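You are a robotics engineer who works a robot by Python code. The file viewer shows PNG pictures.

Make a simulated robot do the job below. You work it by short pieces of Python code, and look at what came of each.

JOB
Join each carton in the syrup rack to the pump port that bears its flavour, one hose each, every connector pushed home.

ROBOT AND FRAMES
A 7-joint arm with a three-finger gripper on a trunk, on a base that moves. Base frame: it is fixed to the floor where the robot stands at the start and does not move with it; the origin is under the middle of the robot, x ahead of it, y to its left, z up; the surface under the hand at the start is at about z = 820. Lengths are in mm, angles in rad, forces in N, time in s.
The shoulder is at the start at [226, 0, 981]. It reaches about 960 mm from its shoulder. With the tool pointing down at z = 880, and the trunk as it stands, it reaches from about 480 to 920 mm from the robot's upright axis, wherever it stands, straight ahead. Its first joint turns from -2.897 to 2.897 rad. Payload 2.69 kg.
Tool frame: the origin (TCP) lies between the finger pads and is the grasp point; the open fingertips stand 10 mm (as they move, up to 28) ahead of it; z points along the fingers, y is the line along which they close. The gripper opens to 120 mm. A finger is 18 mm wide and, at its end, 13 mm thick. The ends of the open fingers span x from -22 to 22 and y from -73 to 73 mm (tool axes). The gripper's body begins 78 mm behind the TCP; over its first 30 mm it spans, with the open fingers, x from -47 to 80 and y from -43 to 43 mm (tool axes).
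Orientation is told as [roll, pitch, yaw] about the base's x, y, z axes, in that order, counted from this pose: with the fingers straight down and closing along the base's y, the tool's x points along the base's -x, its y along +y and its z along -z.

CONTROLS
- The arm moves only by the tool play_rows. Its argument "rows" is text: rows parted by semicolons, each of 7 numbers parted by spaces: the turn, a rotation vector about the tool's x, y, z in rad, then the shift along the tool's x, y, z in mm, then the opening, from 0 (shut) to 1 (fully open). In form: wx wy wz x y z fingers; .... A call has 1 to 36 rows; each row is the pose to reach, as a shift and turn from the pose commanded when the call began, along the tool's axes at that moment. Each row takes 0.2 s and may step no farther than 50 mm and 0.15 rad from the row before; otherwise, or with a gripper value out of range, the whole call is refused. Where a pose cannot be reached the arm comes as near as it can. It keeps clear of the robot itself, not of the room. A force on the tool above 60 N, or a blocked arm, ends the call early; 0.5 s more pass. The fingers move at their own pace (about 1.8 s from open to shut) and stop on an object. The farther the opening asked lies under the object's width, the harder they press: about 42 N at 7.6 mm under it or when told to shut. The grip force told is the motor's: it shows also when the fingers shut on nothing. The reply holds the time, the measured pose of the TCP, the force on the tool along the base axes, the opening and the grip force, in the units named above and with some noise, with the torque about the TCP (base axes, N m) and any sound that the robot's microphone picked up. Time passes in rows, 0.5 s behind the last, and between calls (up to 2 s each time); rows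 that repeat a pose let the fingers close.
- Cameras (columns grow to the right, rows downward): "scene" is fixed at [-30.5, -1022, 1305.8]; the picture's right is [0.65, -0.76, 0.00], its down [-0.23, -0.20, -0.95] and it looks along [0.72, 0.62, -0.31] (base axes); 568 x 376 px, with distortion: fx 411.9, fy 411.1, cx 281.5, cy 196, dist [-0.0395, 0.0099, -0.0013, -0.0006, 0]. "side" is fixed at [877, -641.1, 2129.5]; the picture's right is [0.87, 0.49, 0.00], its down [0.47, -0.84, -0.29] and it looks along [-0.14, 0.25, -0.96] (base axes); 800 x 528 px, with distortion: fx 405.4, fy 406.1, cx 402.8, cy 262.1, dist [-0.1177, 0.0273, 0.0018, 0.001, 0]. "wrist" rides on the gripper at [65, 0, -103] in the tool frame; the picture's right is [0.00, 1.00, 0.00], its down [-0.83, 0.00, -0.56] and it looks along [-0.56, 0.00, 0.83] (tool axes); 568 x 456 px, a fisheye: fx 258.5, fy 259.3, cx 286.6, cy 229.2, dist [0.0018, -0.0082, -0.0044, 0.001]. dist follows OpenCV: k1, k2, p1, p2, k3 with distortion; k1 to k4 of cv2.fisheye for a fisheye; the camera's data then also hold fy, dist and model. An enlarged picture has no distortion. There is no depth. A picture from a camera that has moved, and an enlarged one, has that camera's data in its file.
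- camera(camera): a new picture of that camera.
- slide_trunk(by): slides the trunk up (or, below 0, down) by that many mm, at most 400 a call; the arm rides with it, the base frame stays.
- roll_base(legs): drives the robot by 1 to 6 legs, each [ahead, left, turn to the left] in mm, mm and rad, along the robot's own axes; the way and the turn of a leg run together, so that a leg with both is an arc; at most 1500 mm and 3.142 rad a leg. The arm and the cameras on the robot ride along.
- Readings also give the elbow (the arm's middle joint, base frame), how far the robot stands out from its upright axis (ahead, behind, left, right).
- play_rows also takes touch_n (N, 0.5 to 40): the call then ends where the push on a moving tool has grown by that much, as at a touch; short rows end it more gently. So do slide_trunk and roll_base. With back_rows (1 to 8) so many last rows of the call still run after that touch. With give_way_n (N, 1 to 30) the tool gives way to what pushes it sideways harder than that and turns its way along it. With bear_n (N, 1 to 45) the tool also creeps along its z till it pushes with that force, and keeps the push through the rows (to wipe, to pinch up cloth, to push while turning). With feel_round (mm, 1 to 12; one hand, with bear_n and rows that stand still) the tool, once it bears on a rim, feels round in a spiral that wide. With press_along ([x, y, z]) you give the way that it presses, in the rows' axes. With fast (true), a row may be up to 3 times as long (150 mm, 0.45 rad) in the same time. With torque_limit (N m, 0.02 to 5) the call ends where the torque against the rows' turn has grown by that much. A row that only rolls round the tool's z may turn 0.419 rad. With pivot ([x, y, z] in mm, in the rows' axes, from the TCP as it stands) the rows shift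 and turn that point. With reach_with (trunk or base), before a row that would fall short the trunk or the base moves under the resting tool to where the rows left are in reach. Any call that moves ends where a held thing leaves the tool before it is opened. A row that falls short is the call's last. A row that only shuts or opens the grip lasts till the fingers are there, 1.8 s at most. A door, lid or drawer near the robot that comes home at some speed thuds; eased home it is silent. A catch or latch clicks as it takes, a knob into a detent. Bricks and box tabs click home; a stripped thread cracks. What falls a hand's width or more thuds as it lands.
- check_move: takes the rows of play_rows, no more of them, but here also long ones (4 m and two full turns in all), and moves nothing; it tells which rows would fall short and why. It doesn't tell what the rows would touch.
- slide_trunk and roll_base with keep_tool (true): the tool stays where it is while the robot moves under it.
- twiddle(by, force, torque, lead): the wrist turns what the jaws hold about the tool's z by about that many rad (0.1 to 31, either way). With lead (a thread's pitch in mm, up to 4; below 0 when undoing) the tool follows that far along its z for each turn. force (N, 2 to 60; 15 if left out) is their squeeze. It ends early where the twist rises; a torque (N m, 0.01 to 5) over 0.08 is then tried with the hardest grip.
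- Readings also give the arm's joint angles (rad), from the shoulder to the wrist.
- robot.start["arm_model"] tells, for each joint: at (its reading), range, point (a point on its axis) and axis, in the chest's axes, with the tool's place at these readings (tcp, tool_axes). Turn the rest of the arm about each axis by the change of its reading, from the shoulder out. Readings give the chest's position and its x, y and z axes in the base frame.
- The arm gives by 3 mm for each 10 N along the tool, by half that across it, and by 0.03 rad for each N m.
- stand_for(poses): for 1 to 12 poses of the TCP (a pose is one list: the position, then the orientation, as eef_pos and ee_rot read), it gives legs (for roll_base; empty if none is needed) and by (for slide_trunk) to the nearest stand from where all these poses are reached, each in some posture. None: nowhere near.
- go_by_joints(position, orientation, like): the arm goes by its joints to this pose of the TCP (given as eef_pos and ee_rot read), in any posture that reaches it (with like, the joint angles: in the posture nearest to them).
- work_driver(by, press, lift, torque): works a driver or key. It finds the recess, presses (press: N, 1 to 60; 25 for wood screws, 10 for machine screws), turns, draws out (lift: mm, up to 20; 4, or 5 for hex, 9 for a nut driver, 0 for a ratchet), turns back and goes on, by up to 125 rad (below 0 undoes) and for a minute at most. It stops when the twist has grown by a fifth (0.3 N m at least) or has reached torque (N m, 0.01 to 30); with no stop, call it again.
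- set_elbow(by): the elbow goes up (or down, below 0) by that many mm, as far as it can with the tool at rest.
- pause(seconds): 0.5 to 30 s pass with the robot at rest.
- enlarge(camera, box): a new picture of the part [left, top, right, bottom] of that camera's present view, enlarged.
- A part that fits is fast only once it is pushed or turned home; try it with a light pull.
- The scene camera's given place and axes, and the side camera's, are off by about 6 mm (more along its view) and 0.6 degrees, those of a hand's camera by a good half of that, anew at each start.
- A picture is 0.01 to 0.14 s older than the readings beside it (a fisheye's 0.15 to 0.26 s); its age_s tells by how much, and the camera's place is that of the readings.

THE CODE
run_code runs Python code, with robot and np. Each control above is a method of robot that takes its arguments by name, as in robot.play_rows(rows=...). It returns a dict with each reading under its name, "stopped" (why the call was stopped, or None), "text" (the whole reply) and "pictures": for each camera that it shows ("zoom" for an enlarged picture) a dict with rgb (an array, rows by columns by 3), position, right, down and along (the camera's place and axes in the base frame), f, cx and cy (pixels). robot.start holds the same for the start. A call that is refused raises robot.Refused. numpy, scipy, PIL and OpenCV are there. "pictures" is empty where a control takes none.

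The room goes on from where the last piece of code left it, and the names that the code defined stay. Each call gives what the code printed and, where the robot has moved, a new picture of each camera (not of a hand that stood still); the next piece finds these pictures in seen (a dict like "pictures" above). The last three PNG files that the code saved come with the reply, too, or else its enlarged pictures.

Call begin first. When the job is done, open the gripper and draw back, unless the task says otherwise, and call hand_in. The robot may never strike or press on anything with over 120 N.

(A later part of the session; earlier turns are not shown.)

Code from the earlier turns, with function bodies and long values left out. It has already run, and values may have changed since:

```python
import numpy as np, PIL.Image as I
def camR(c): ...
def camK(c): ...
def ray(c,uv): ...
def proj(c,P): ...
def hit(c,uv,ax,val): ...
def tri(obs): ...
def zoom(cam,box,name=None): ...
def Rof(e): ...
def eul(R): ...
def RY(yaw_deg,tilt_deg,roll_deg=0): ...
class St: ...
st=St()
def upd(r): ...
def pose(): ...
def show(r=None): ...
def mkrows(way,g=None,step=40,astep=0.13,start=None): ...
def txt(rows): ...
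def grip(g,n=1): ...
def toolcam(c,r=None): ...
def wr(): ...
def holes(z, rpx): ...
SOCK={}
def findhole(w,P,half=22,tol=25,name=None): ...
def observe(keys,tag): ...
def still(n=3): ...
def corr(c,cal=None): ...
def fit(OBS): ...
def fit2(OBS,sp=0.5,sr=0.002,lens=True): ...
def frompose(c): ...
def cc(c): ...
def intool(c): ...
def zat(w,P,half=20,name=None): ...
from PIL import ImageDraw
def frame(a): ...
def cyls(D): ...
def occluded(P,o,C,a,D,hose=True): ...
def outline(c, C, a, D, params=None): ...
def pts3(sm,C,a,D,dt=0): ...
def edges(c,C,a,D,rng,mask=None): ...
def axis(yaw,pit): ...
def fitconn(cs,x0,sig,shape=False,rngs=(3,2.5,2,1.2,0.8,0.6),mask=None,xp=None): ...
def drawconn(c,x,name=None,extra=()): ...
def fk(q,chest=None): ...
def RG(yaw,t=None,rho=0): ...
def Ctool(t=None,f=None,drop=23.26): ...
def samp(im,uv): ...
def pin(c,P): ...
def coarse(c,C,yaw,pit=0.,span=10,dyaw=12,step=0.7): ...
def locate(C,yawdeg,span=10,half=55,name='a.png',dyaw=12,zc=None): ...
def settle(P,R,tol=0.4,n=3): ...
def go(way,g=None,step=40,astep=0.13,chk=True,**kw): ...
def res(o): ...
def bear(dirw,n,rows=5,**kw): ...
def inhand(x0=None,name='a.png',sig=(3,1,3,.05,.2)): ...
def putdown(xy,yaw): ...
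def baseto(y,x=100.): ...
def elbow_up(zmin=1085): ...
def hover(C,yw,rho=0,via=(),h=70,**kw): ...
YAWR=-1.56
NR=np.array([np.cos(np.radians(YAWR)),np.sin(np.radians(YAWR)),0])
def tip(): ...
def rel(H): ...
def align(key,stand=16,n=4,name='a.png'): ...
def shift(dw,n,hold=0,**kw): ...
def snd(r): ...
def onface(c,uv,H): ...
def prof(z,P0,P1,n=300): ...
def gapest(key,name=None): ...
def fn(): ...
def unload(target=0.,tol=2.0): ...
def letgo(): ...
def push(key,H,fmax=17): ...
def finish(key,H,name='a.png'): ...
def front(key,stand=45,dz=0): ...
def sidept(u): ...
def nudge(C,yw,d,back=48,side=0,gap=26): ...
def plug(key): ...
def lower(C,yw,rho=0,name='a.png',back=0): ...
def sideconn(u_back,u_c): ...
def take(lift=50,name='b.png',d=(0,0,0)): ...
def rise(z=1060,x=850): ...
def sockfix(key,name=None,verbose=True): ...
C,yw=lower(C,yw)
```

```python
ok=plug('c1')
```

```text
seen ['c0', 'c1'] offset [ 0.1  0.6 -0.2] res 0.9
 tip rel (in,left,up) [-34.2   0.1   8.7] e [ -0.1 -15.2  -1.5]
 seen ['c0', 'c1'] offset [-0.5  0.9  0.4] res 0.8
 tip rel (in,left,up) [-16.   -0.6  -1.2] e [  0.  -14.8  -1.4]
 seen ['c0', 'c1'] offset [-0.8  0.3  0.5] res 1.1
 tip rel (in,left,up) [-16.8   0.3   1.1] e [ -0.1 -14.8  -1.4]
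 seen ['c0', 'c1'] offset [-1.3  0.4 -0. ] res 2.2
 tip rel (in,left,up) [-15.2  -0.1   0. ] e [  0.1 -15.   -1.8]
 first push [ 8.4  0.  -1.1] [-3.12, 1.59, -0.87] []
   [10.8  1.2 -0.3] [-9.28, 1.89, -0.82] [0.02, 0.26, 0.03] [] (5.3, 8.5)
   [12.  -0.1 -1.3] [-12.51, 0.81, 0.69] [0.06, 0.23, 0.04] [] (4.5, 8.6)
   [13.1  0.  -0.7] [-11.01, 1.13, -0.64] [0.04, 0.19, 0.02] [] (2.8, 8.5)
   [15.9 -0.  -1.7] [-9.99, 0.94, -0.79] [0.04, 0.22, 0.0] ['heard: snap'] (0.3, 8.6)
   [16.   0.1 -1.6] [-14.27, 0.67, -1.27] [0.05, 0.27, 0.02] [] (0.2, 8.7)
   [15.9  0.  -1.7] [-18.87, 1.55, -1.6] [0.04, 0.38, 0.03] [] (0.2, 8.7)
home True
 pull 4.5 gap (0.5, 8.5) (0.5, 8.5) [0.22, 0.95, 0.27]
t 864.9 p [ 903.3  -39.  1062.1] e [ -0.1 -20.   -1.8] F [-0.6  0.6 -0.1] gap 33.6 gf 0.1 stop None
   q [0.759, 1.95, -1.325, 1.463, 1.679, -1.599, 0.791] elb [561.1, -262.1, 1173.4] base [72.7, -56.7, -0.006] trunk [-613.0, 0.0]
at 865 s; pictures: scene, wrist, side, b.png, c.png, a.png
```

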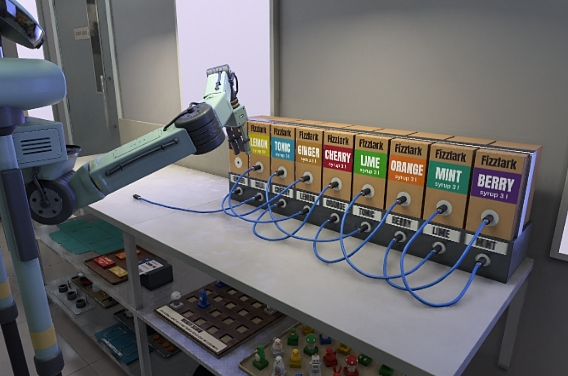

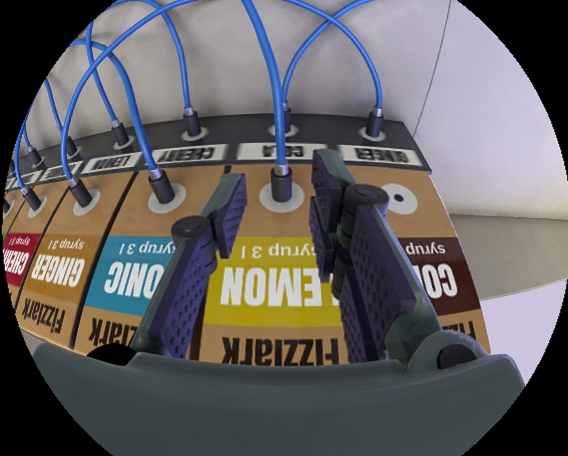

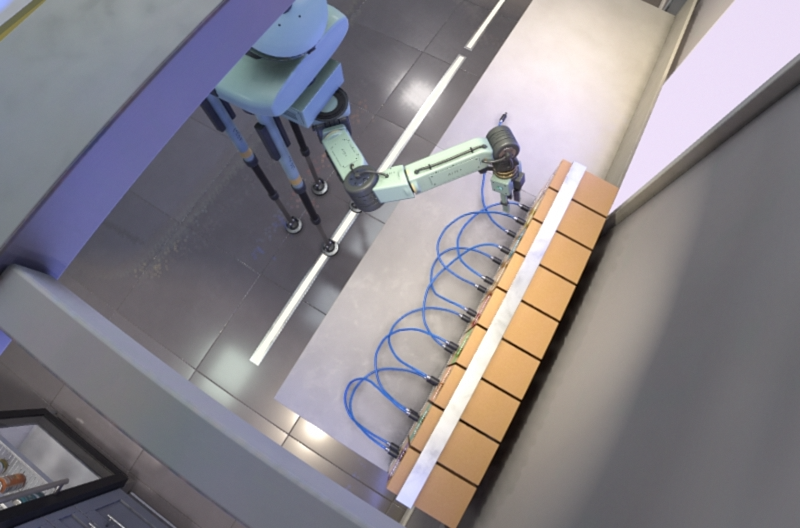

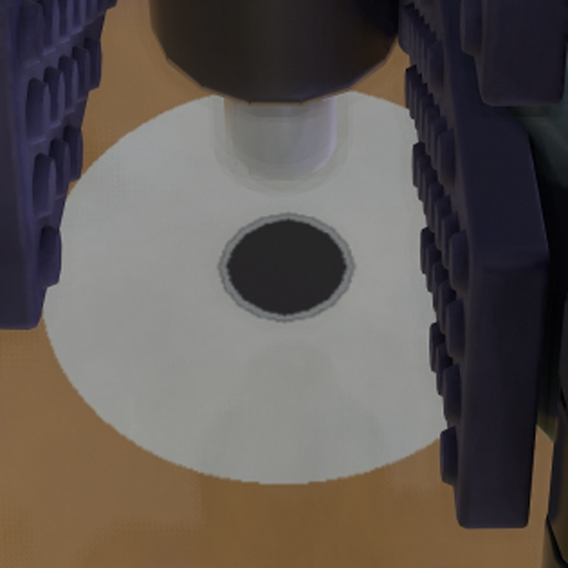

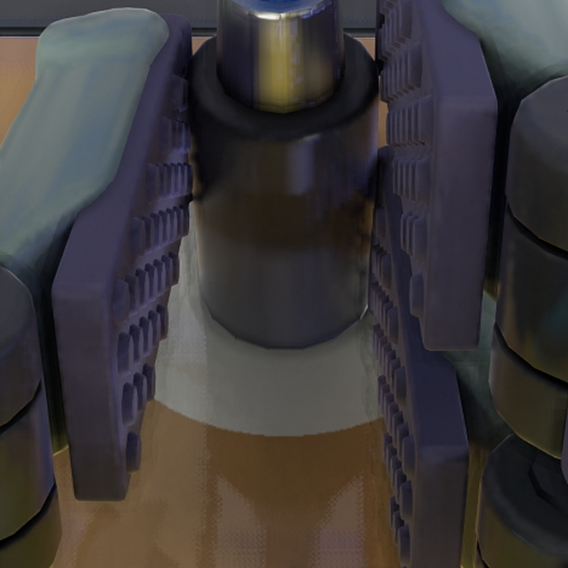

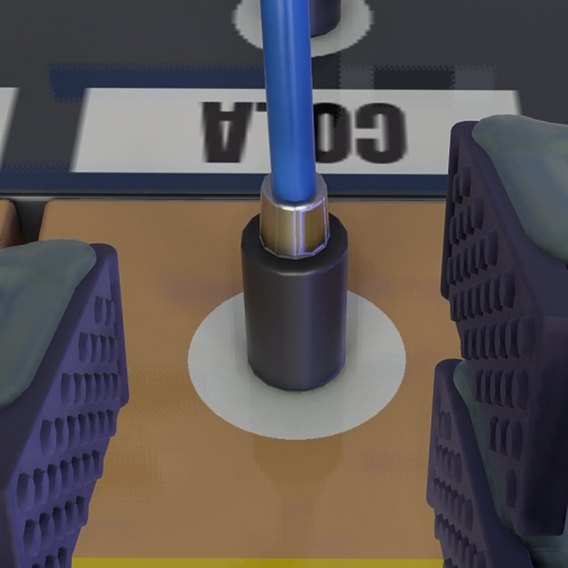

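```python
rise(1070,830)
C,yw=sideconn((498.5,127.5),(503,118)); print(C,yw)
baseto(120,70)
C,yw=hover(C,yw,via=[((760,340,1030),RG(70))],name='c.png',span=13,dyaw=18); show()
C,yw=lower(C,yw); x=take(d=(4,-18,0))
go([((750,270,985),RG(80)),((790,150,1030),RG(48)),((868,75,1022),RG(14)),front('c0',34,8)],step=22); still(); print(st.r['mean force']); show()
x=inhand(name='b.png')
```

```text
[745.1 397.7 829.7] 93.38407350054081
conn [747.8 398.2 829.7] yaw 87.7 score 0.89 (88, 1.0)
t 872.8 p [745.7 383.5 921.9] e [ -0.1 -14.9  93.2] F [0.3 0.2 0.1] gap 33.6 gf 0.0 stop None
   q [0.496, 1.815, -1.478, 1.761, 1.915, -1.368, -0.346] elb [617.5, -12.7, 1123.7] base [66.3, 119.6, 0.011] trunk [-612.0, 1.0]
conn [747.4 397.8 829.7] yaw 87.7 score 0.83 (80, 0.7375)
conn [747.  398.8 829.7] yaw 87.7 score 0.82 (80, 0.7)
conn [748.  398.8 830.2] yaw 87.8 score 0.85 (80, 0.8125)
down at [747.5 382.5 853.4] F [-0.04, 0.19, 4.78] conn rel [ 16.3   0.1 -23.2]
in hand (fwd,left,up) [ 16.7  -0.2 -23.2] yaw,pitch [-0.2 -0.6] (80, 0.9125) gap 17.9 gf 41.7
[-0.1, 0.4, -0.23]
t 885.9 p [ 906.7   69.8 1007.6] e [ -0.4 -15.1  -1.5] F [-0.2 -0.1  0.2] gap 17.9 gf 41.5 stop None
   q [0.853, 1.888, -1.408, 1.435, 1.702, -1.562, 0.654] elb [541.6, -111.6, 1154.1] base [66.3, 119.6, 0.011] trunk [-612.0, 1.0]
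in hand (fwd,left,up) [ 16.9  -0.1 -23.4] yaw,pitch [ 0.4 -0.5] (80, 0.95) gap 17.9 gf 41.5
at 886 s; pictures: scene, wrist, side, c.png, a.png, b.png
```

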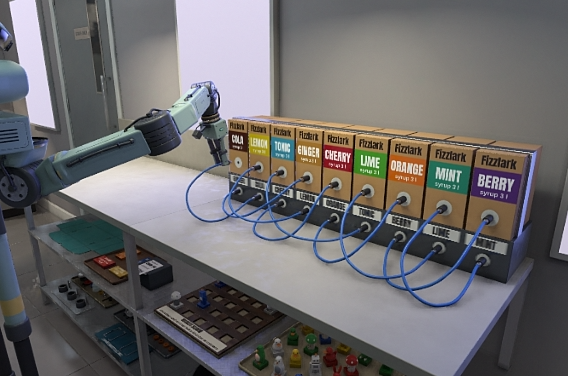

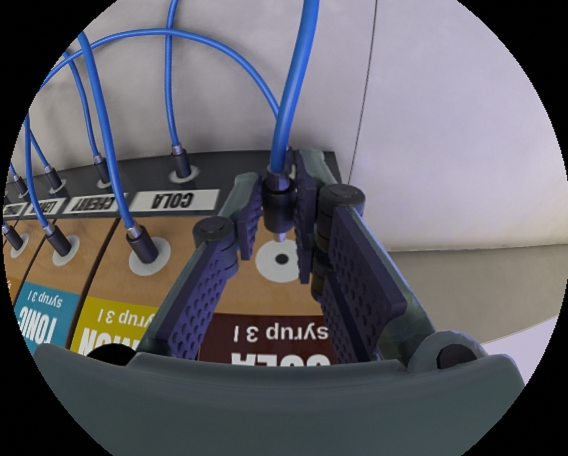

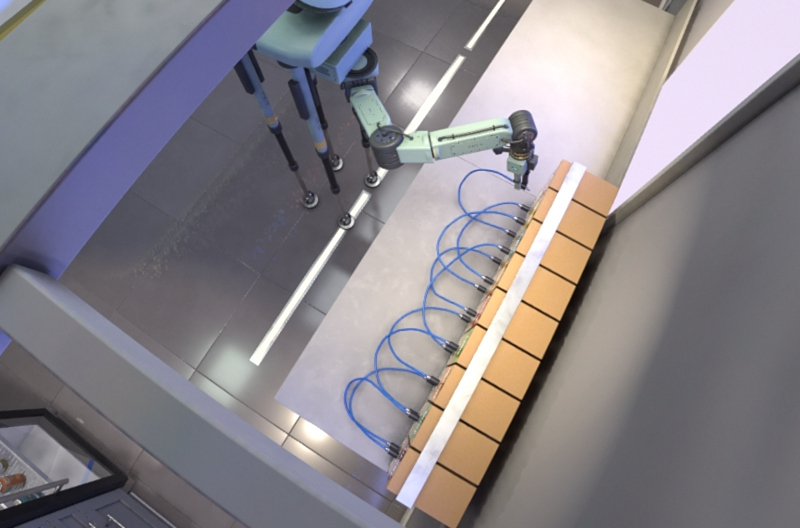

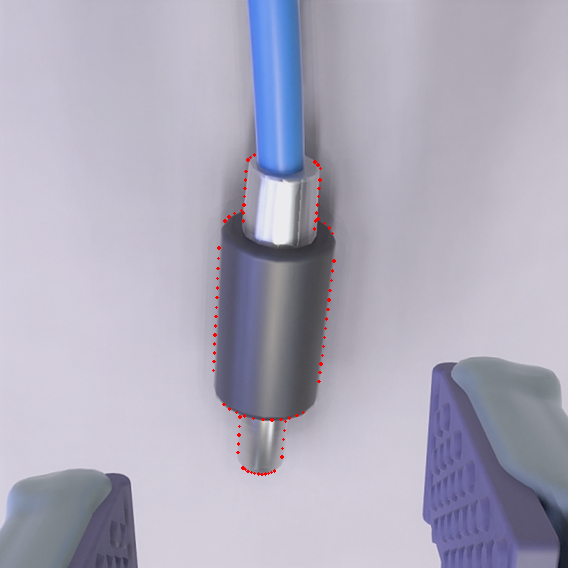

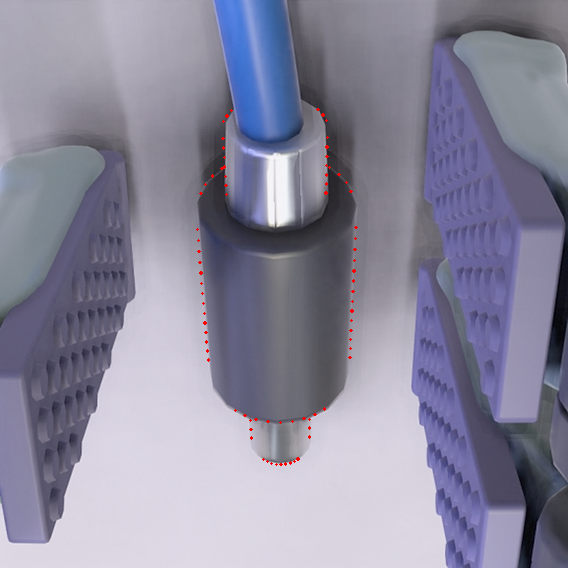

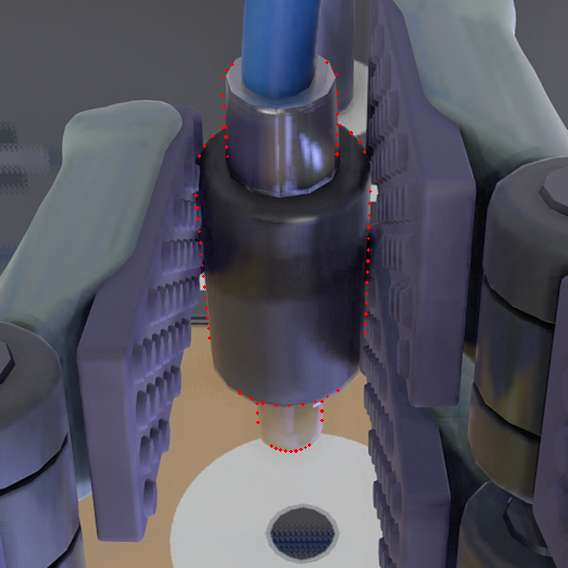

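```python
ok=plug('c0')
```

```text
seen ['c0'] offset [ 0.   1.8 -0.2] res 0.0
 tip rel (in,left,up) [-34.7  -1.1   8.7] e [ -0.4 -15.1  -1.5]
 seen ['c0'] offset [-0.1 -0.4 -0.4] res 0.0
 tip rel (in,left,up) [-15.6   1.1  -0.3] e [  0.5 -15.   -1.9]
 seen ['c0'] offset [ 0.   0.2 -0.2] res 0.0
 tip rel (in,left,up) [-14.7  -0.8   0.1] e [ -0.3 -14.9  -1.5]
 seen ['c0'] offset [-0.5  1.7 -1.4] res 0.0
 tip rel (in,left,up) [-17.3  -0.3   0.8] e [  0.5 -15.   -1.3]
 first push [8.1 0.2 0.2] [-4.68, -0.64, 0.01] []
   [10.9 -1.   0.4] [-9.28, -1.21, -0.04] [-0.02, 0.21, -0.07] [] (5.4, 8.7)
   [ 9.7 -2.3  0.4] [-11.31, -0.37, -0.41] [-0.03, 0.28, -0.01] [] (4.5, 8.7)
   [ 9.8 -0.4  1.1] [-13.5, -0.9, -0.4] [-0.05, 0.33, -0.06] [] (3.9, 8.7)
   [13.8  0.6 -0.2] [-10.25, -0.81, -0.76] [-0.03, 0.2, -0.06] ['heard: snap'] (0.3, 8.7)
   [13.9  0.7 -0.2] [-12.53, -0.35, -0.76] [-0.03, 0.28, -0.11] [] (0.2, 8.8)
   [14.   0.8 -0.1] [-16.97, -0.34, 0.57] [-0.04, 0.35, -0.05] [] (0.1, 8.8)
home True
 pull 2.5 gap (0.3, 8.6) (0.3, 8.7) [0.15, -0.18, 0.19]
t 905.0 p [ 906.1   71.  1064.1] e [ -0.2 -19.9  -1.7] F [ 0.4 -0.4  0.5] gap 33.5 gf 0.0 stop None
   q [0.862, 1.916, -1.297, 1.424, 1.667, -1.607, 0.658] elb [536.5, -110.4, 1165.8] base [66.3, 119.6, 0.011] trunk [-612.0, 1.0]
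at 905 s; pictures: scene, wrist, side, b.png, c.png, a.png
```

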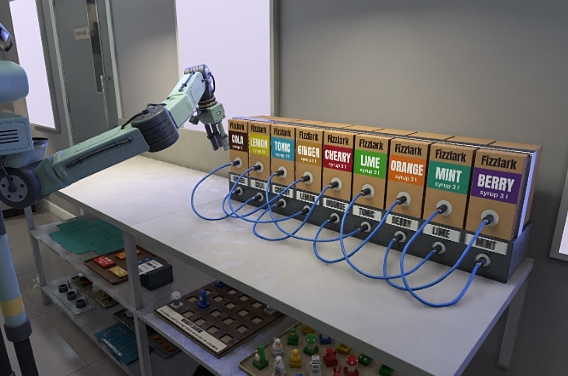

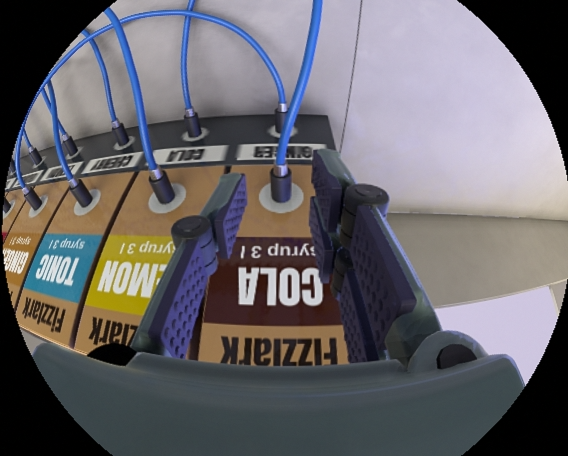

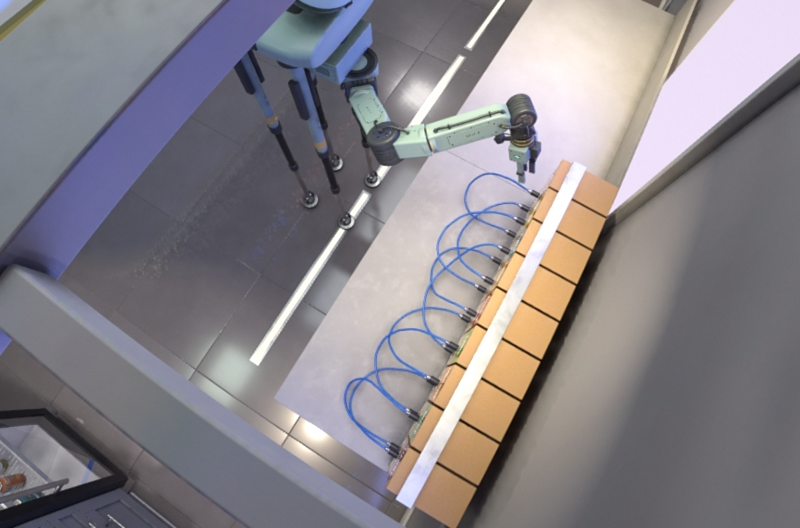

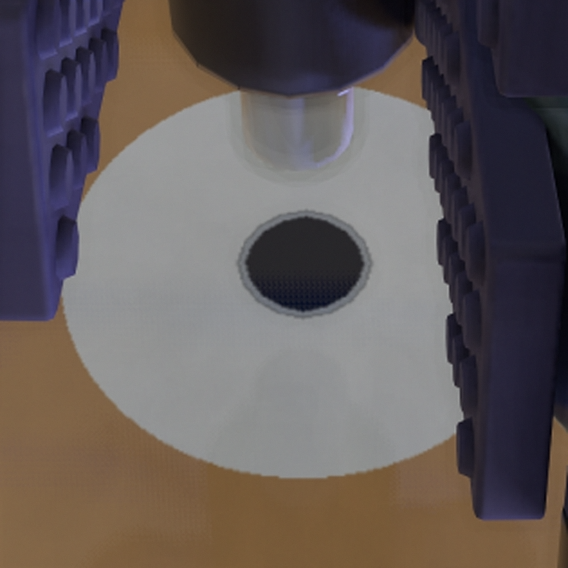

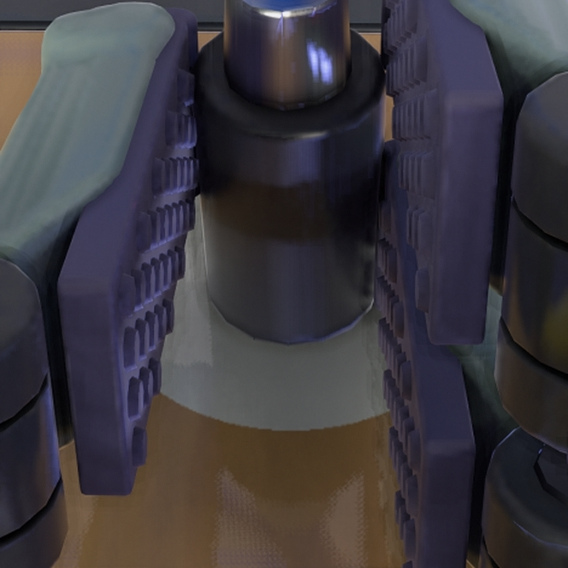

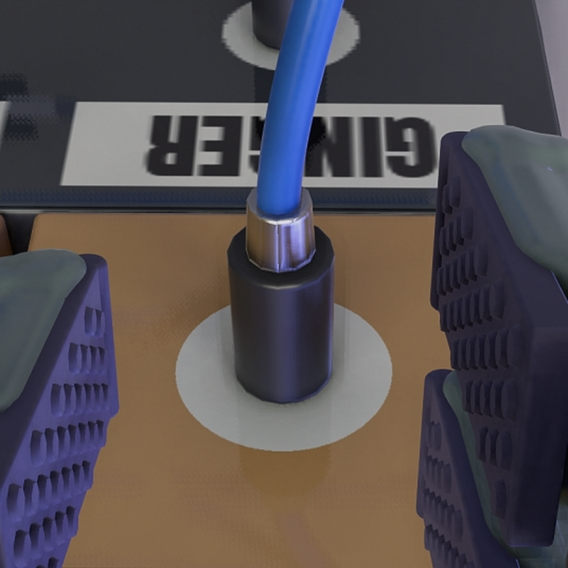

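```python
tiles={}
go([((900,70,1075),RG(YAWR,12))],g=60/120)
for i in range(9):
    P=SOCK['c%d'%i]
    if i in(2,4,6,8): baseto(P[1]+30,66)
    go([((P[0]-85,P[1],1075),RG(YAWR,12))]); still(2); w=wr()
    for k,h in(('c%d'%i,42),('p%d'%i,28)):
        z=zat(w,SOCK[k]-NR*12,h); im=I.fromarray((255*(z['rgb']/255.)**0.65).astype(np.uint8)).resize((250,250),I.LANCZOS).rotate(180)
        ImageDraw.Draw(im).text((4,4),k,fill=(255,255,0)); tiles[k]=im
for nm,a in(('a.png','c'),('b.png','p')):
    M=I.new('RGB',(750,750))
    for i in range(9): M.paste(tiles[a+str(i)],(250*(i%3),250*(i//3)))
    M.save(nm)
show()
```

```text
t 930.6 p [ 878.1 -812.9 1076.5] e [  0.  -12.   -1.5] F [-0.2  0.  -0.1] gap 59.6 gf 0.0 stop None
   q [0.801, 1.936, -1.278, 1.382, 1.754, -1.749, 0.684] elb [553.3, -998.8, 1175.9] base [68.4, -782.6, -0.001] trunk [-614.0, -1.0]
at 931 s; pictures: scene, wrist, side, a.png, b.png
```

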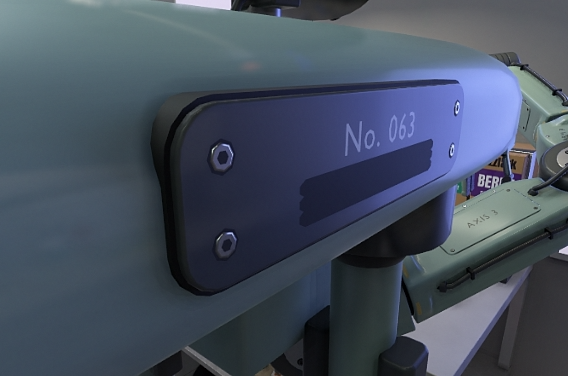

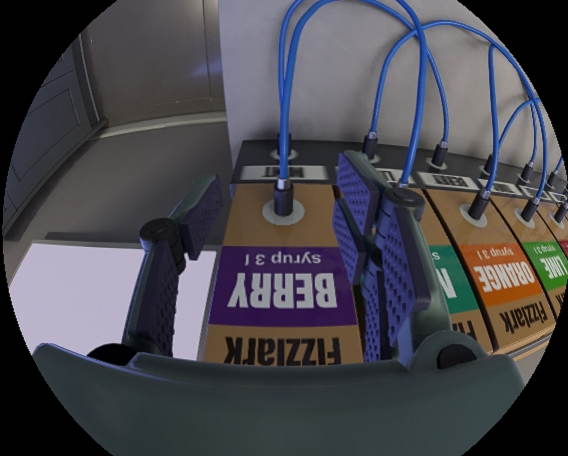

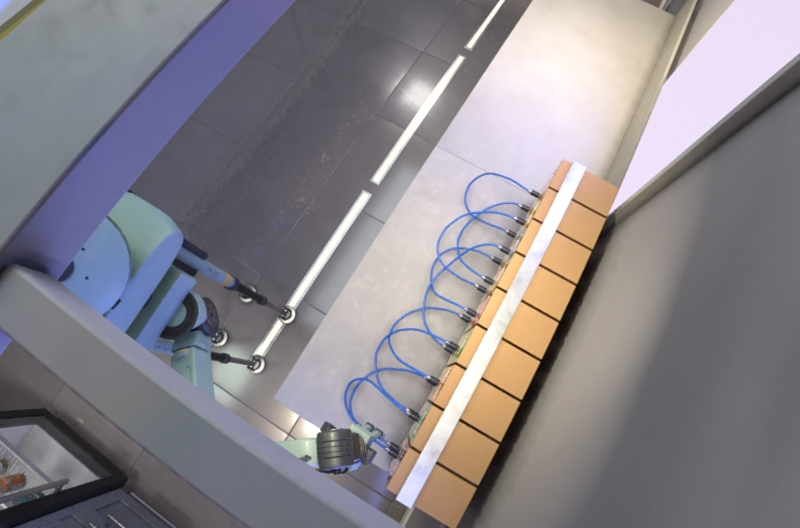

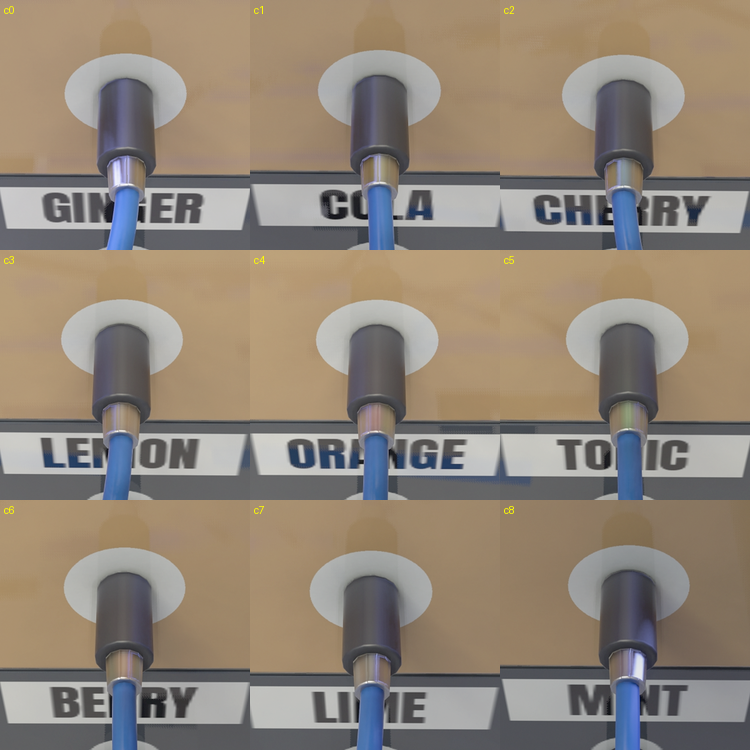

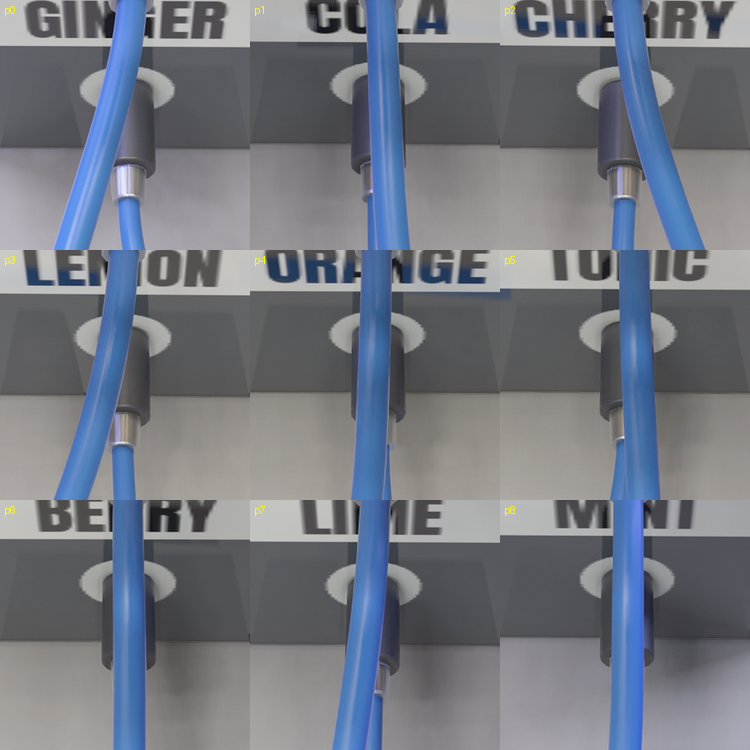

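```python
for i in range(8,-1,-1):
    P=SOCK['c%d'%i]
    if i in(7,5,3,1): baseto(P[1]+120,66)
    go([((P[0]-85,P[1]+55,1075),RG(YAWR,12))]); still(2); w=wr()
    k='p%d'%i; z=zat(w,SOCK[k]-NR*12,24); im=I.fromarray((255*(z['rgb']/255.)**0.65).astype(np.uint8)).resize((250,250),I.LANCZOS).rotate(180)
    ImageDraw.Draw(im).text((4,4),k,fill=(255,255,0)); tiles[k]=im
M=I.new('RGB',(750,750))
for i in range(9): M.paste(tiles['p'+str(i)],(250*(i%3),250*(i//3)))
M.save('a.png')
go([((800,180,1090),RG(0,20)),((700,260,1080),RG(0,20))],g=1.0); baseto(150,0); upd(robot.pause(seconds=3)); show()
zoom('scene',[175,110,375,275],'b.png'); zoom('scene',[325,130,545,320],'c.png')
```

```text
t 962.0 p [ 627.3  338.  1081. ] e [  0.2 -20.1   0.7] F [-0.3  0.2 -0.1] gap 119.9 gf 0.1 stop None
   q [0.623, 2.005, -1.093, 1.97, 1.815, -1.758, 1.442] elb [501.8, -5.4, 1202.0] base [-0.7, 146.5, -0.0] trunk [-613.0, 0.0]
at 962 s; pictures: scene, wrist, side, a.png, b.png, c.png
```

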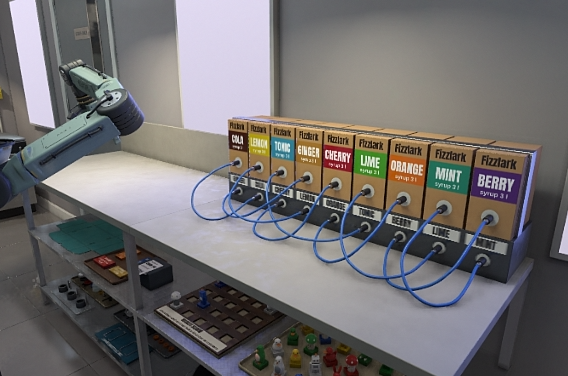

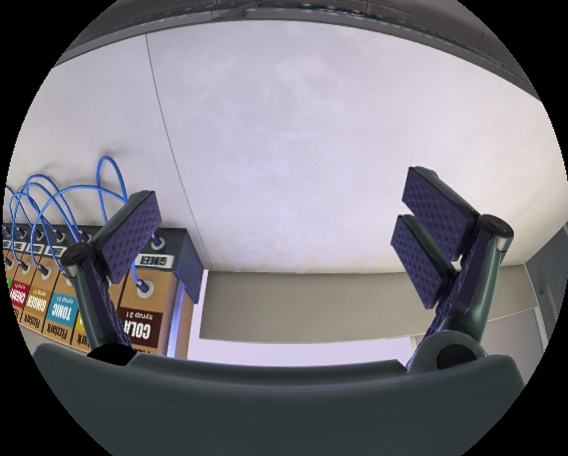

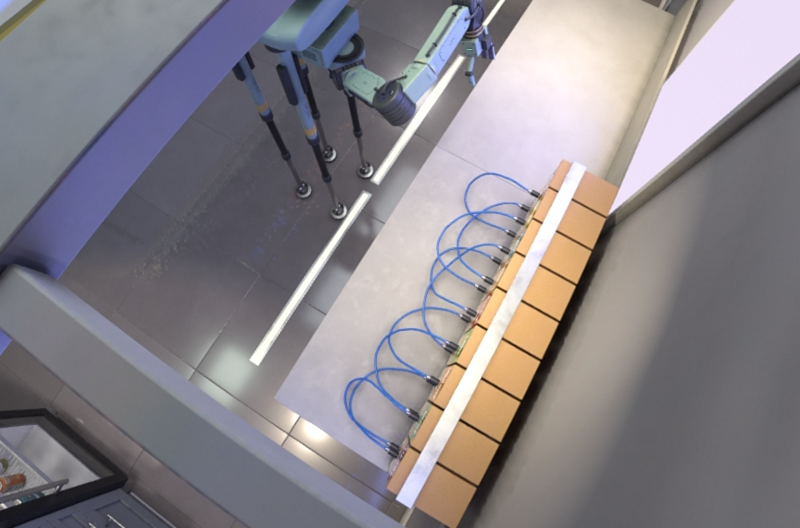

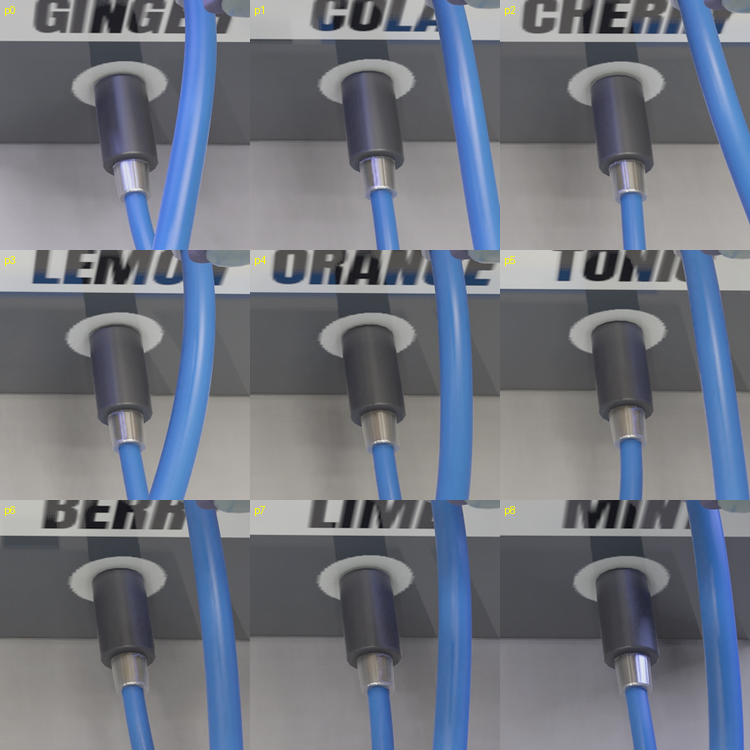

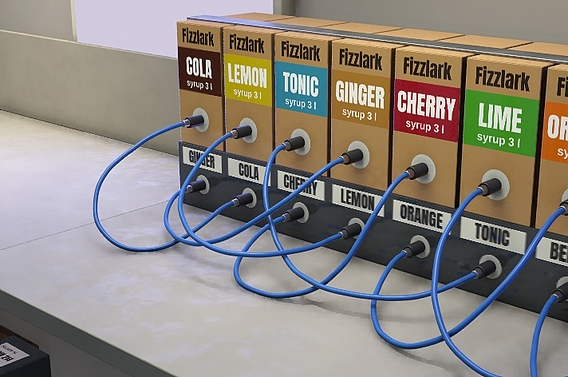

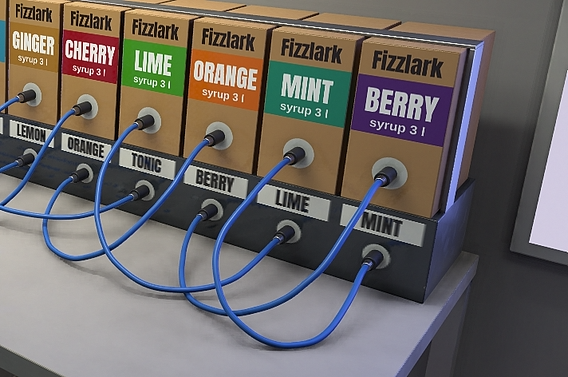

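Request:
hand_in()

```text
Handed in.
```

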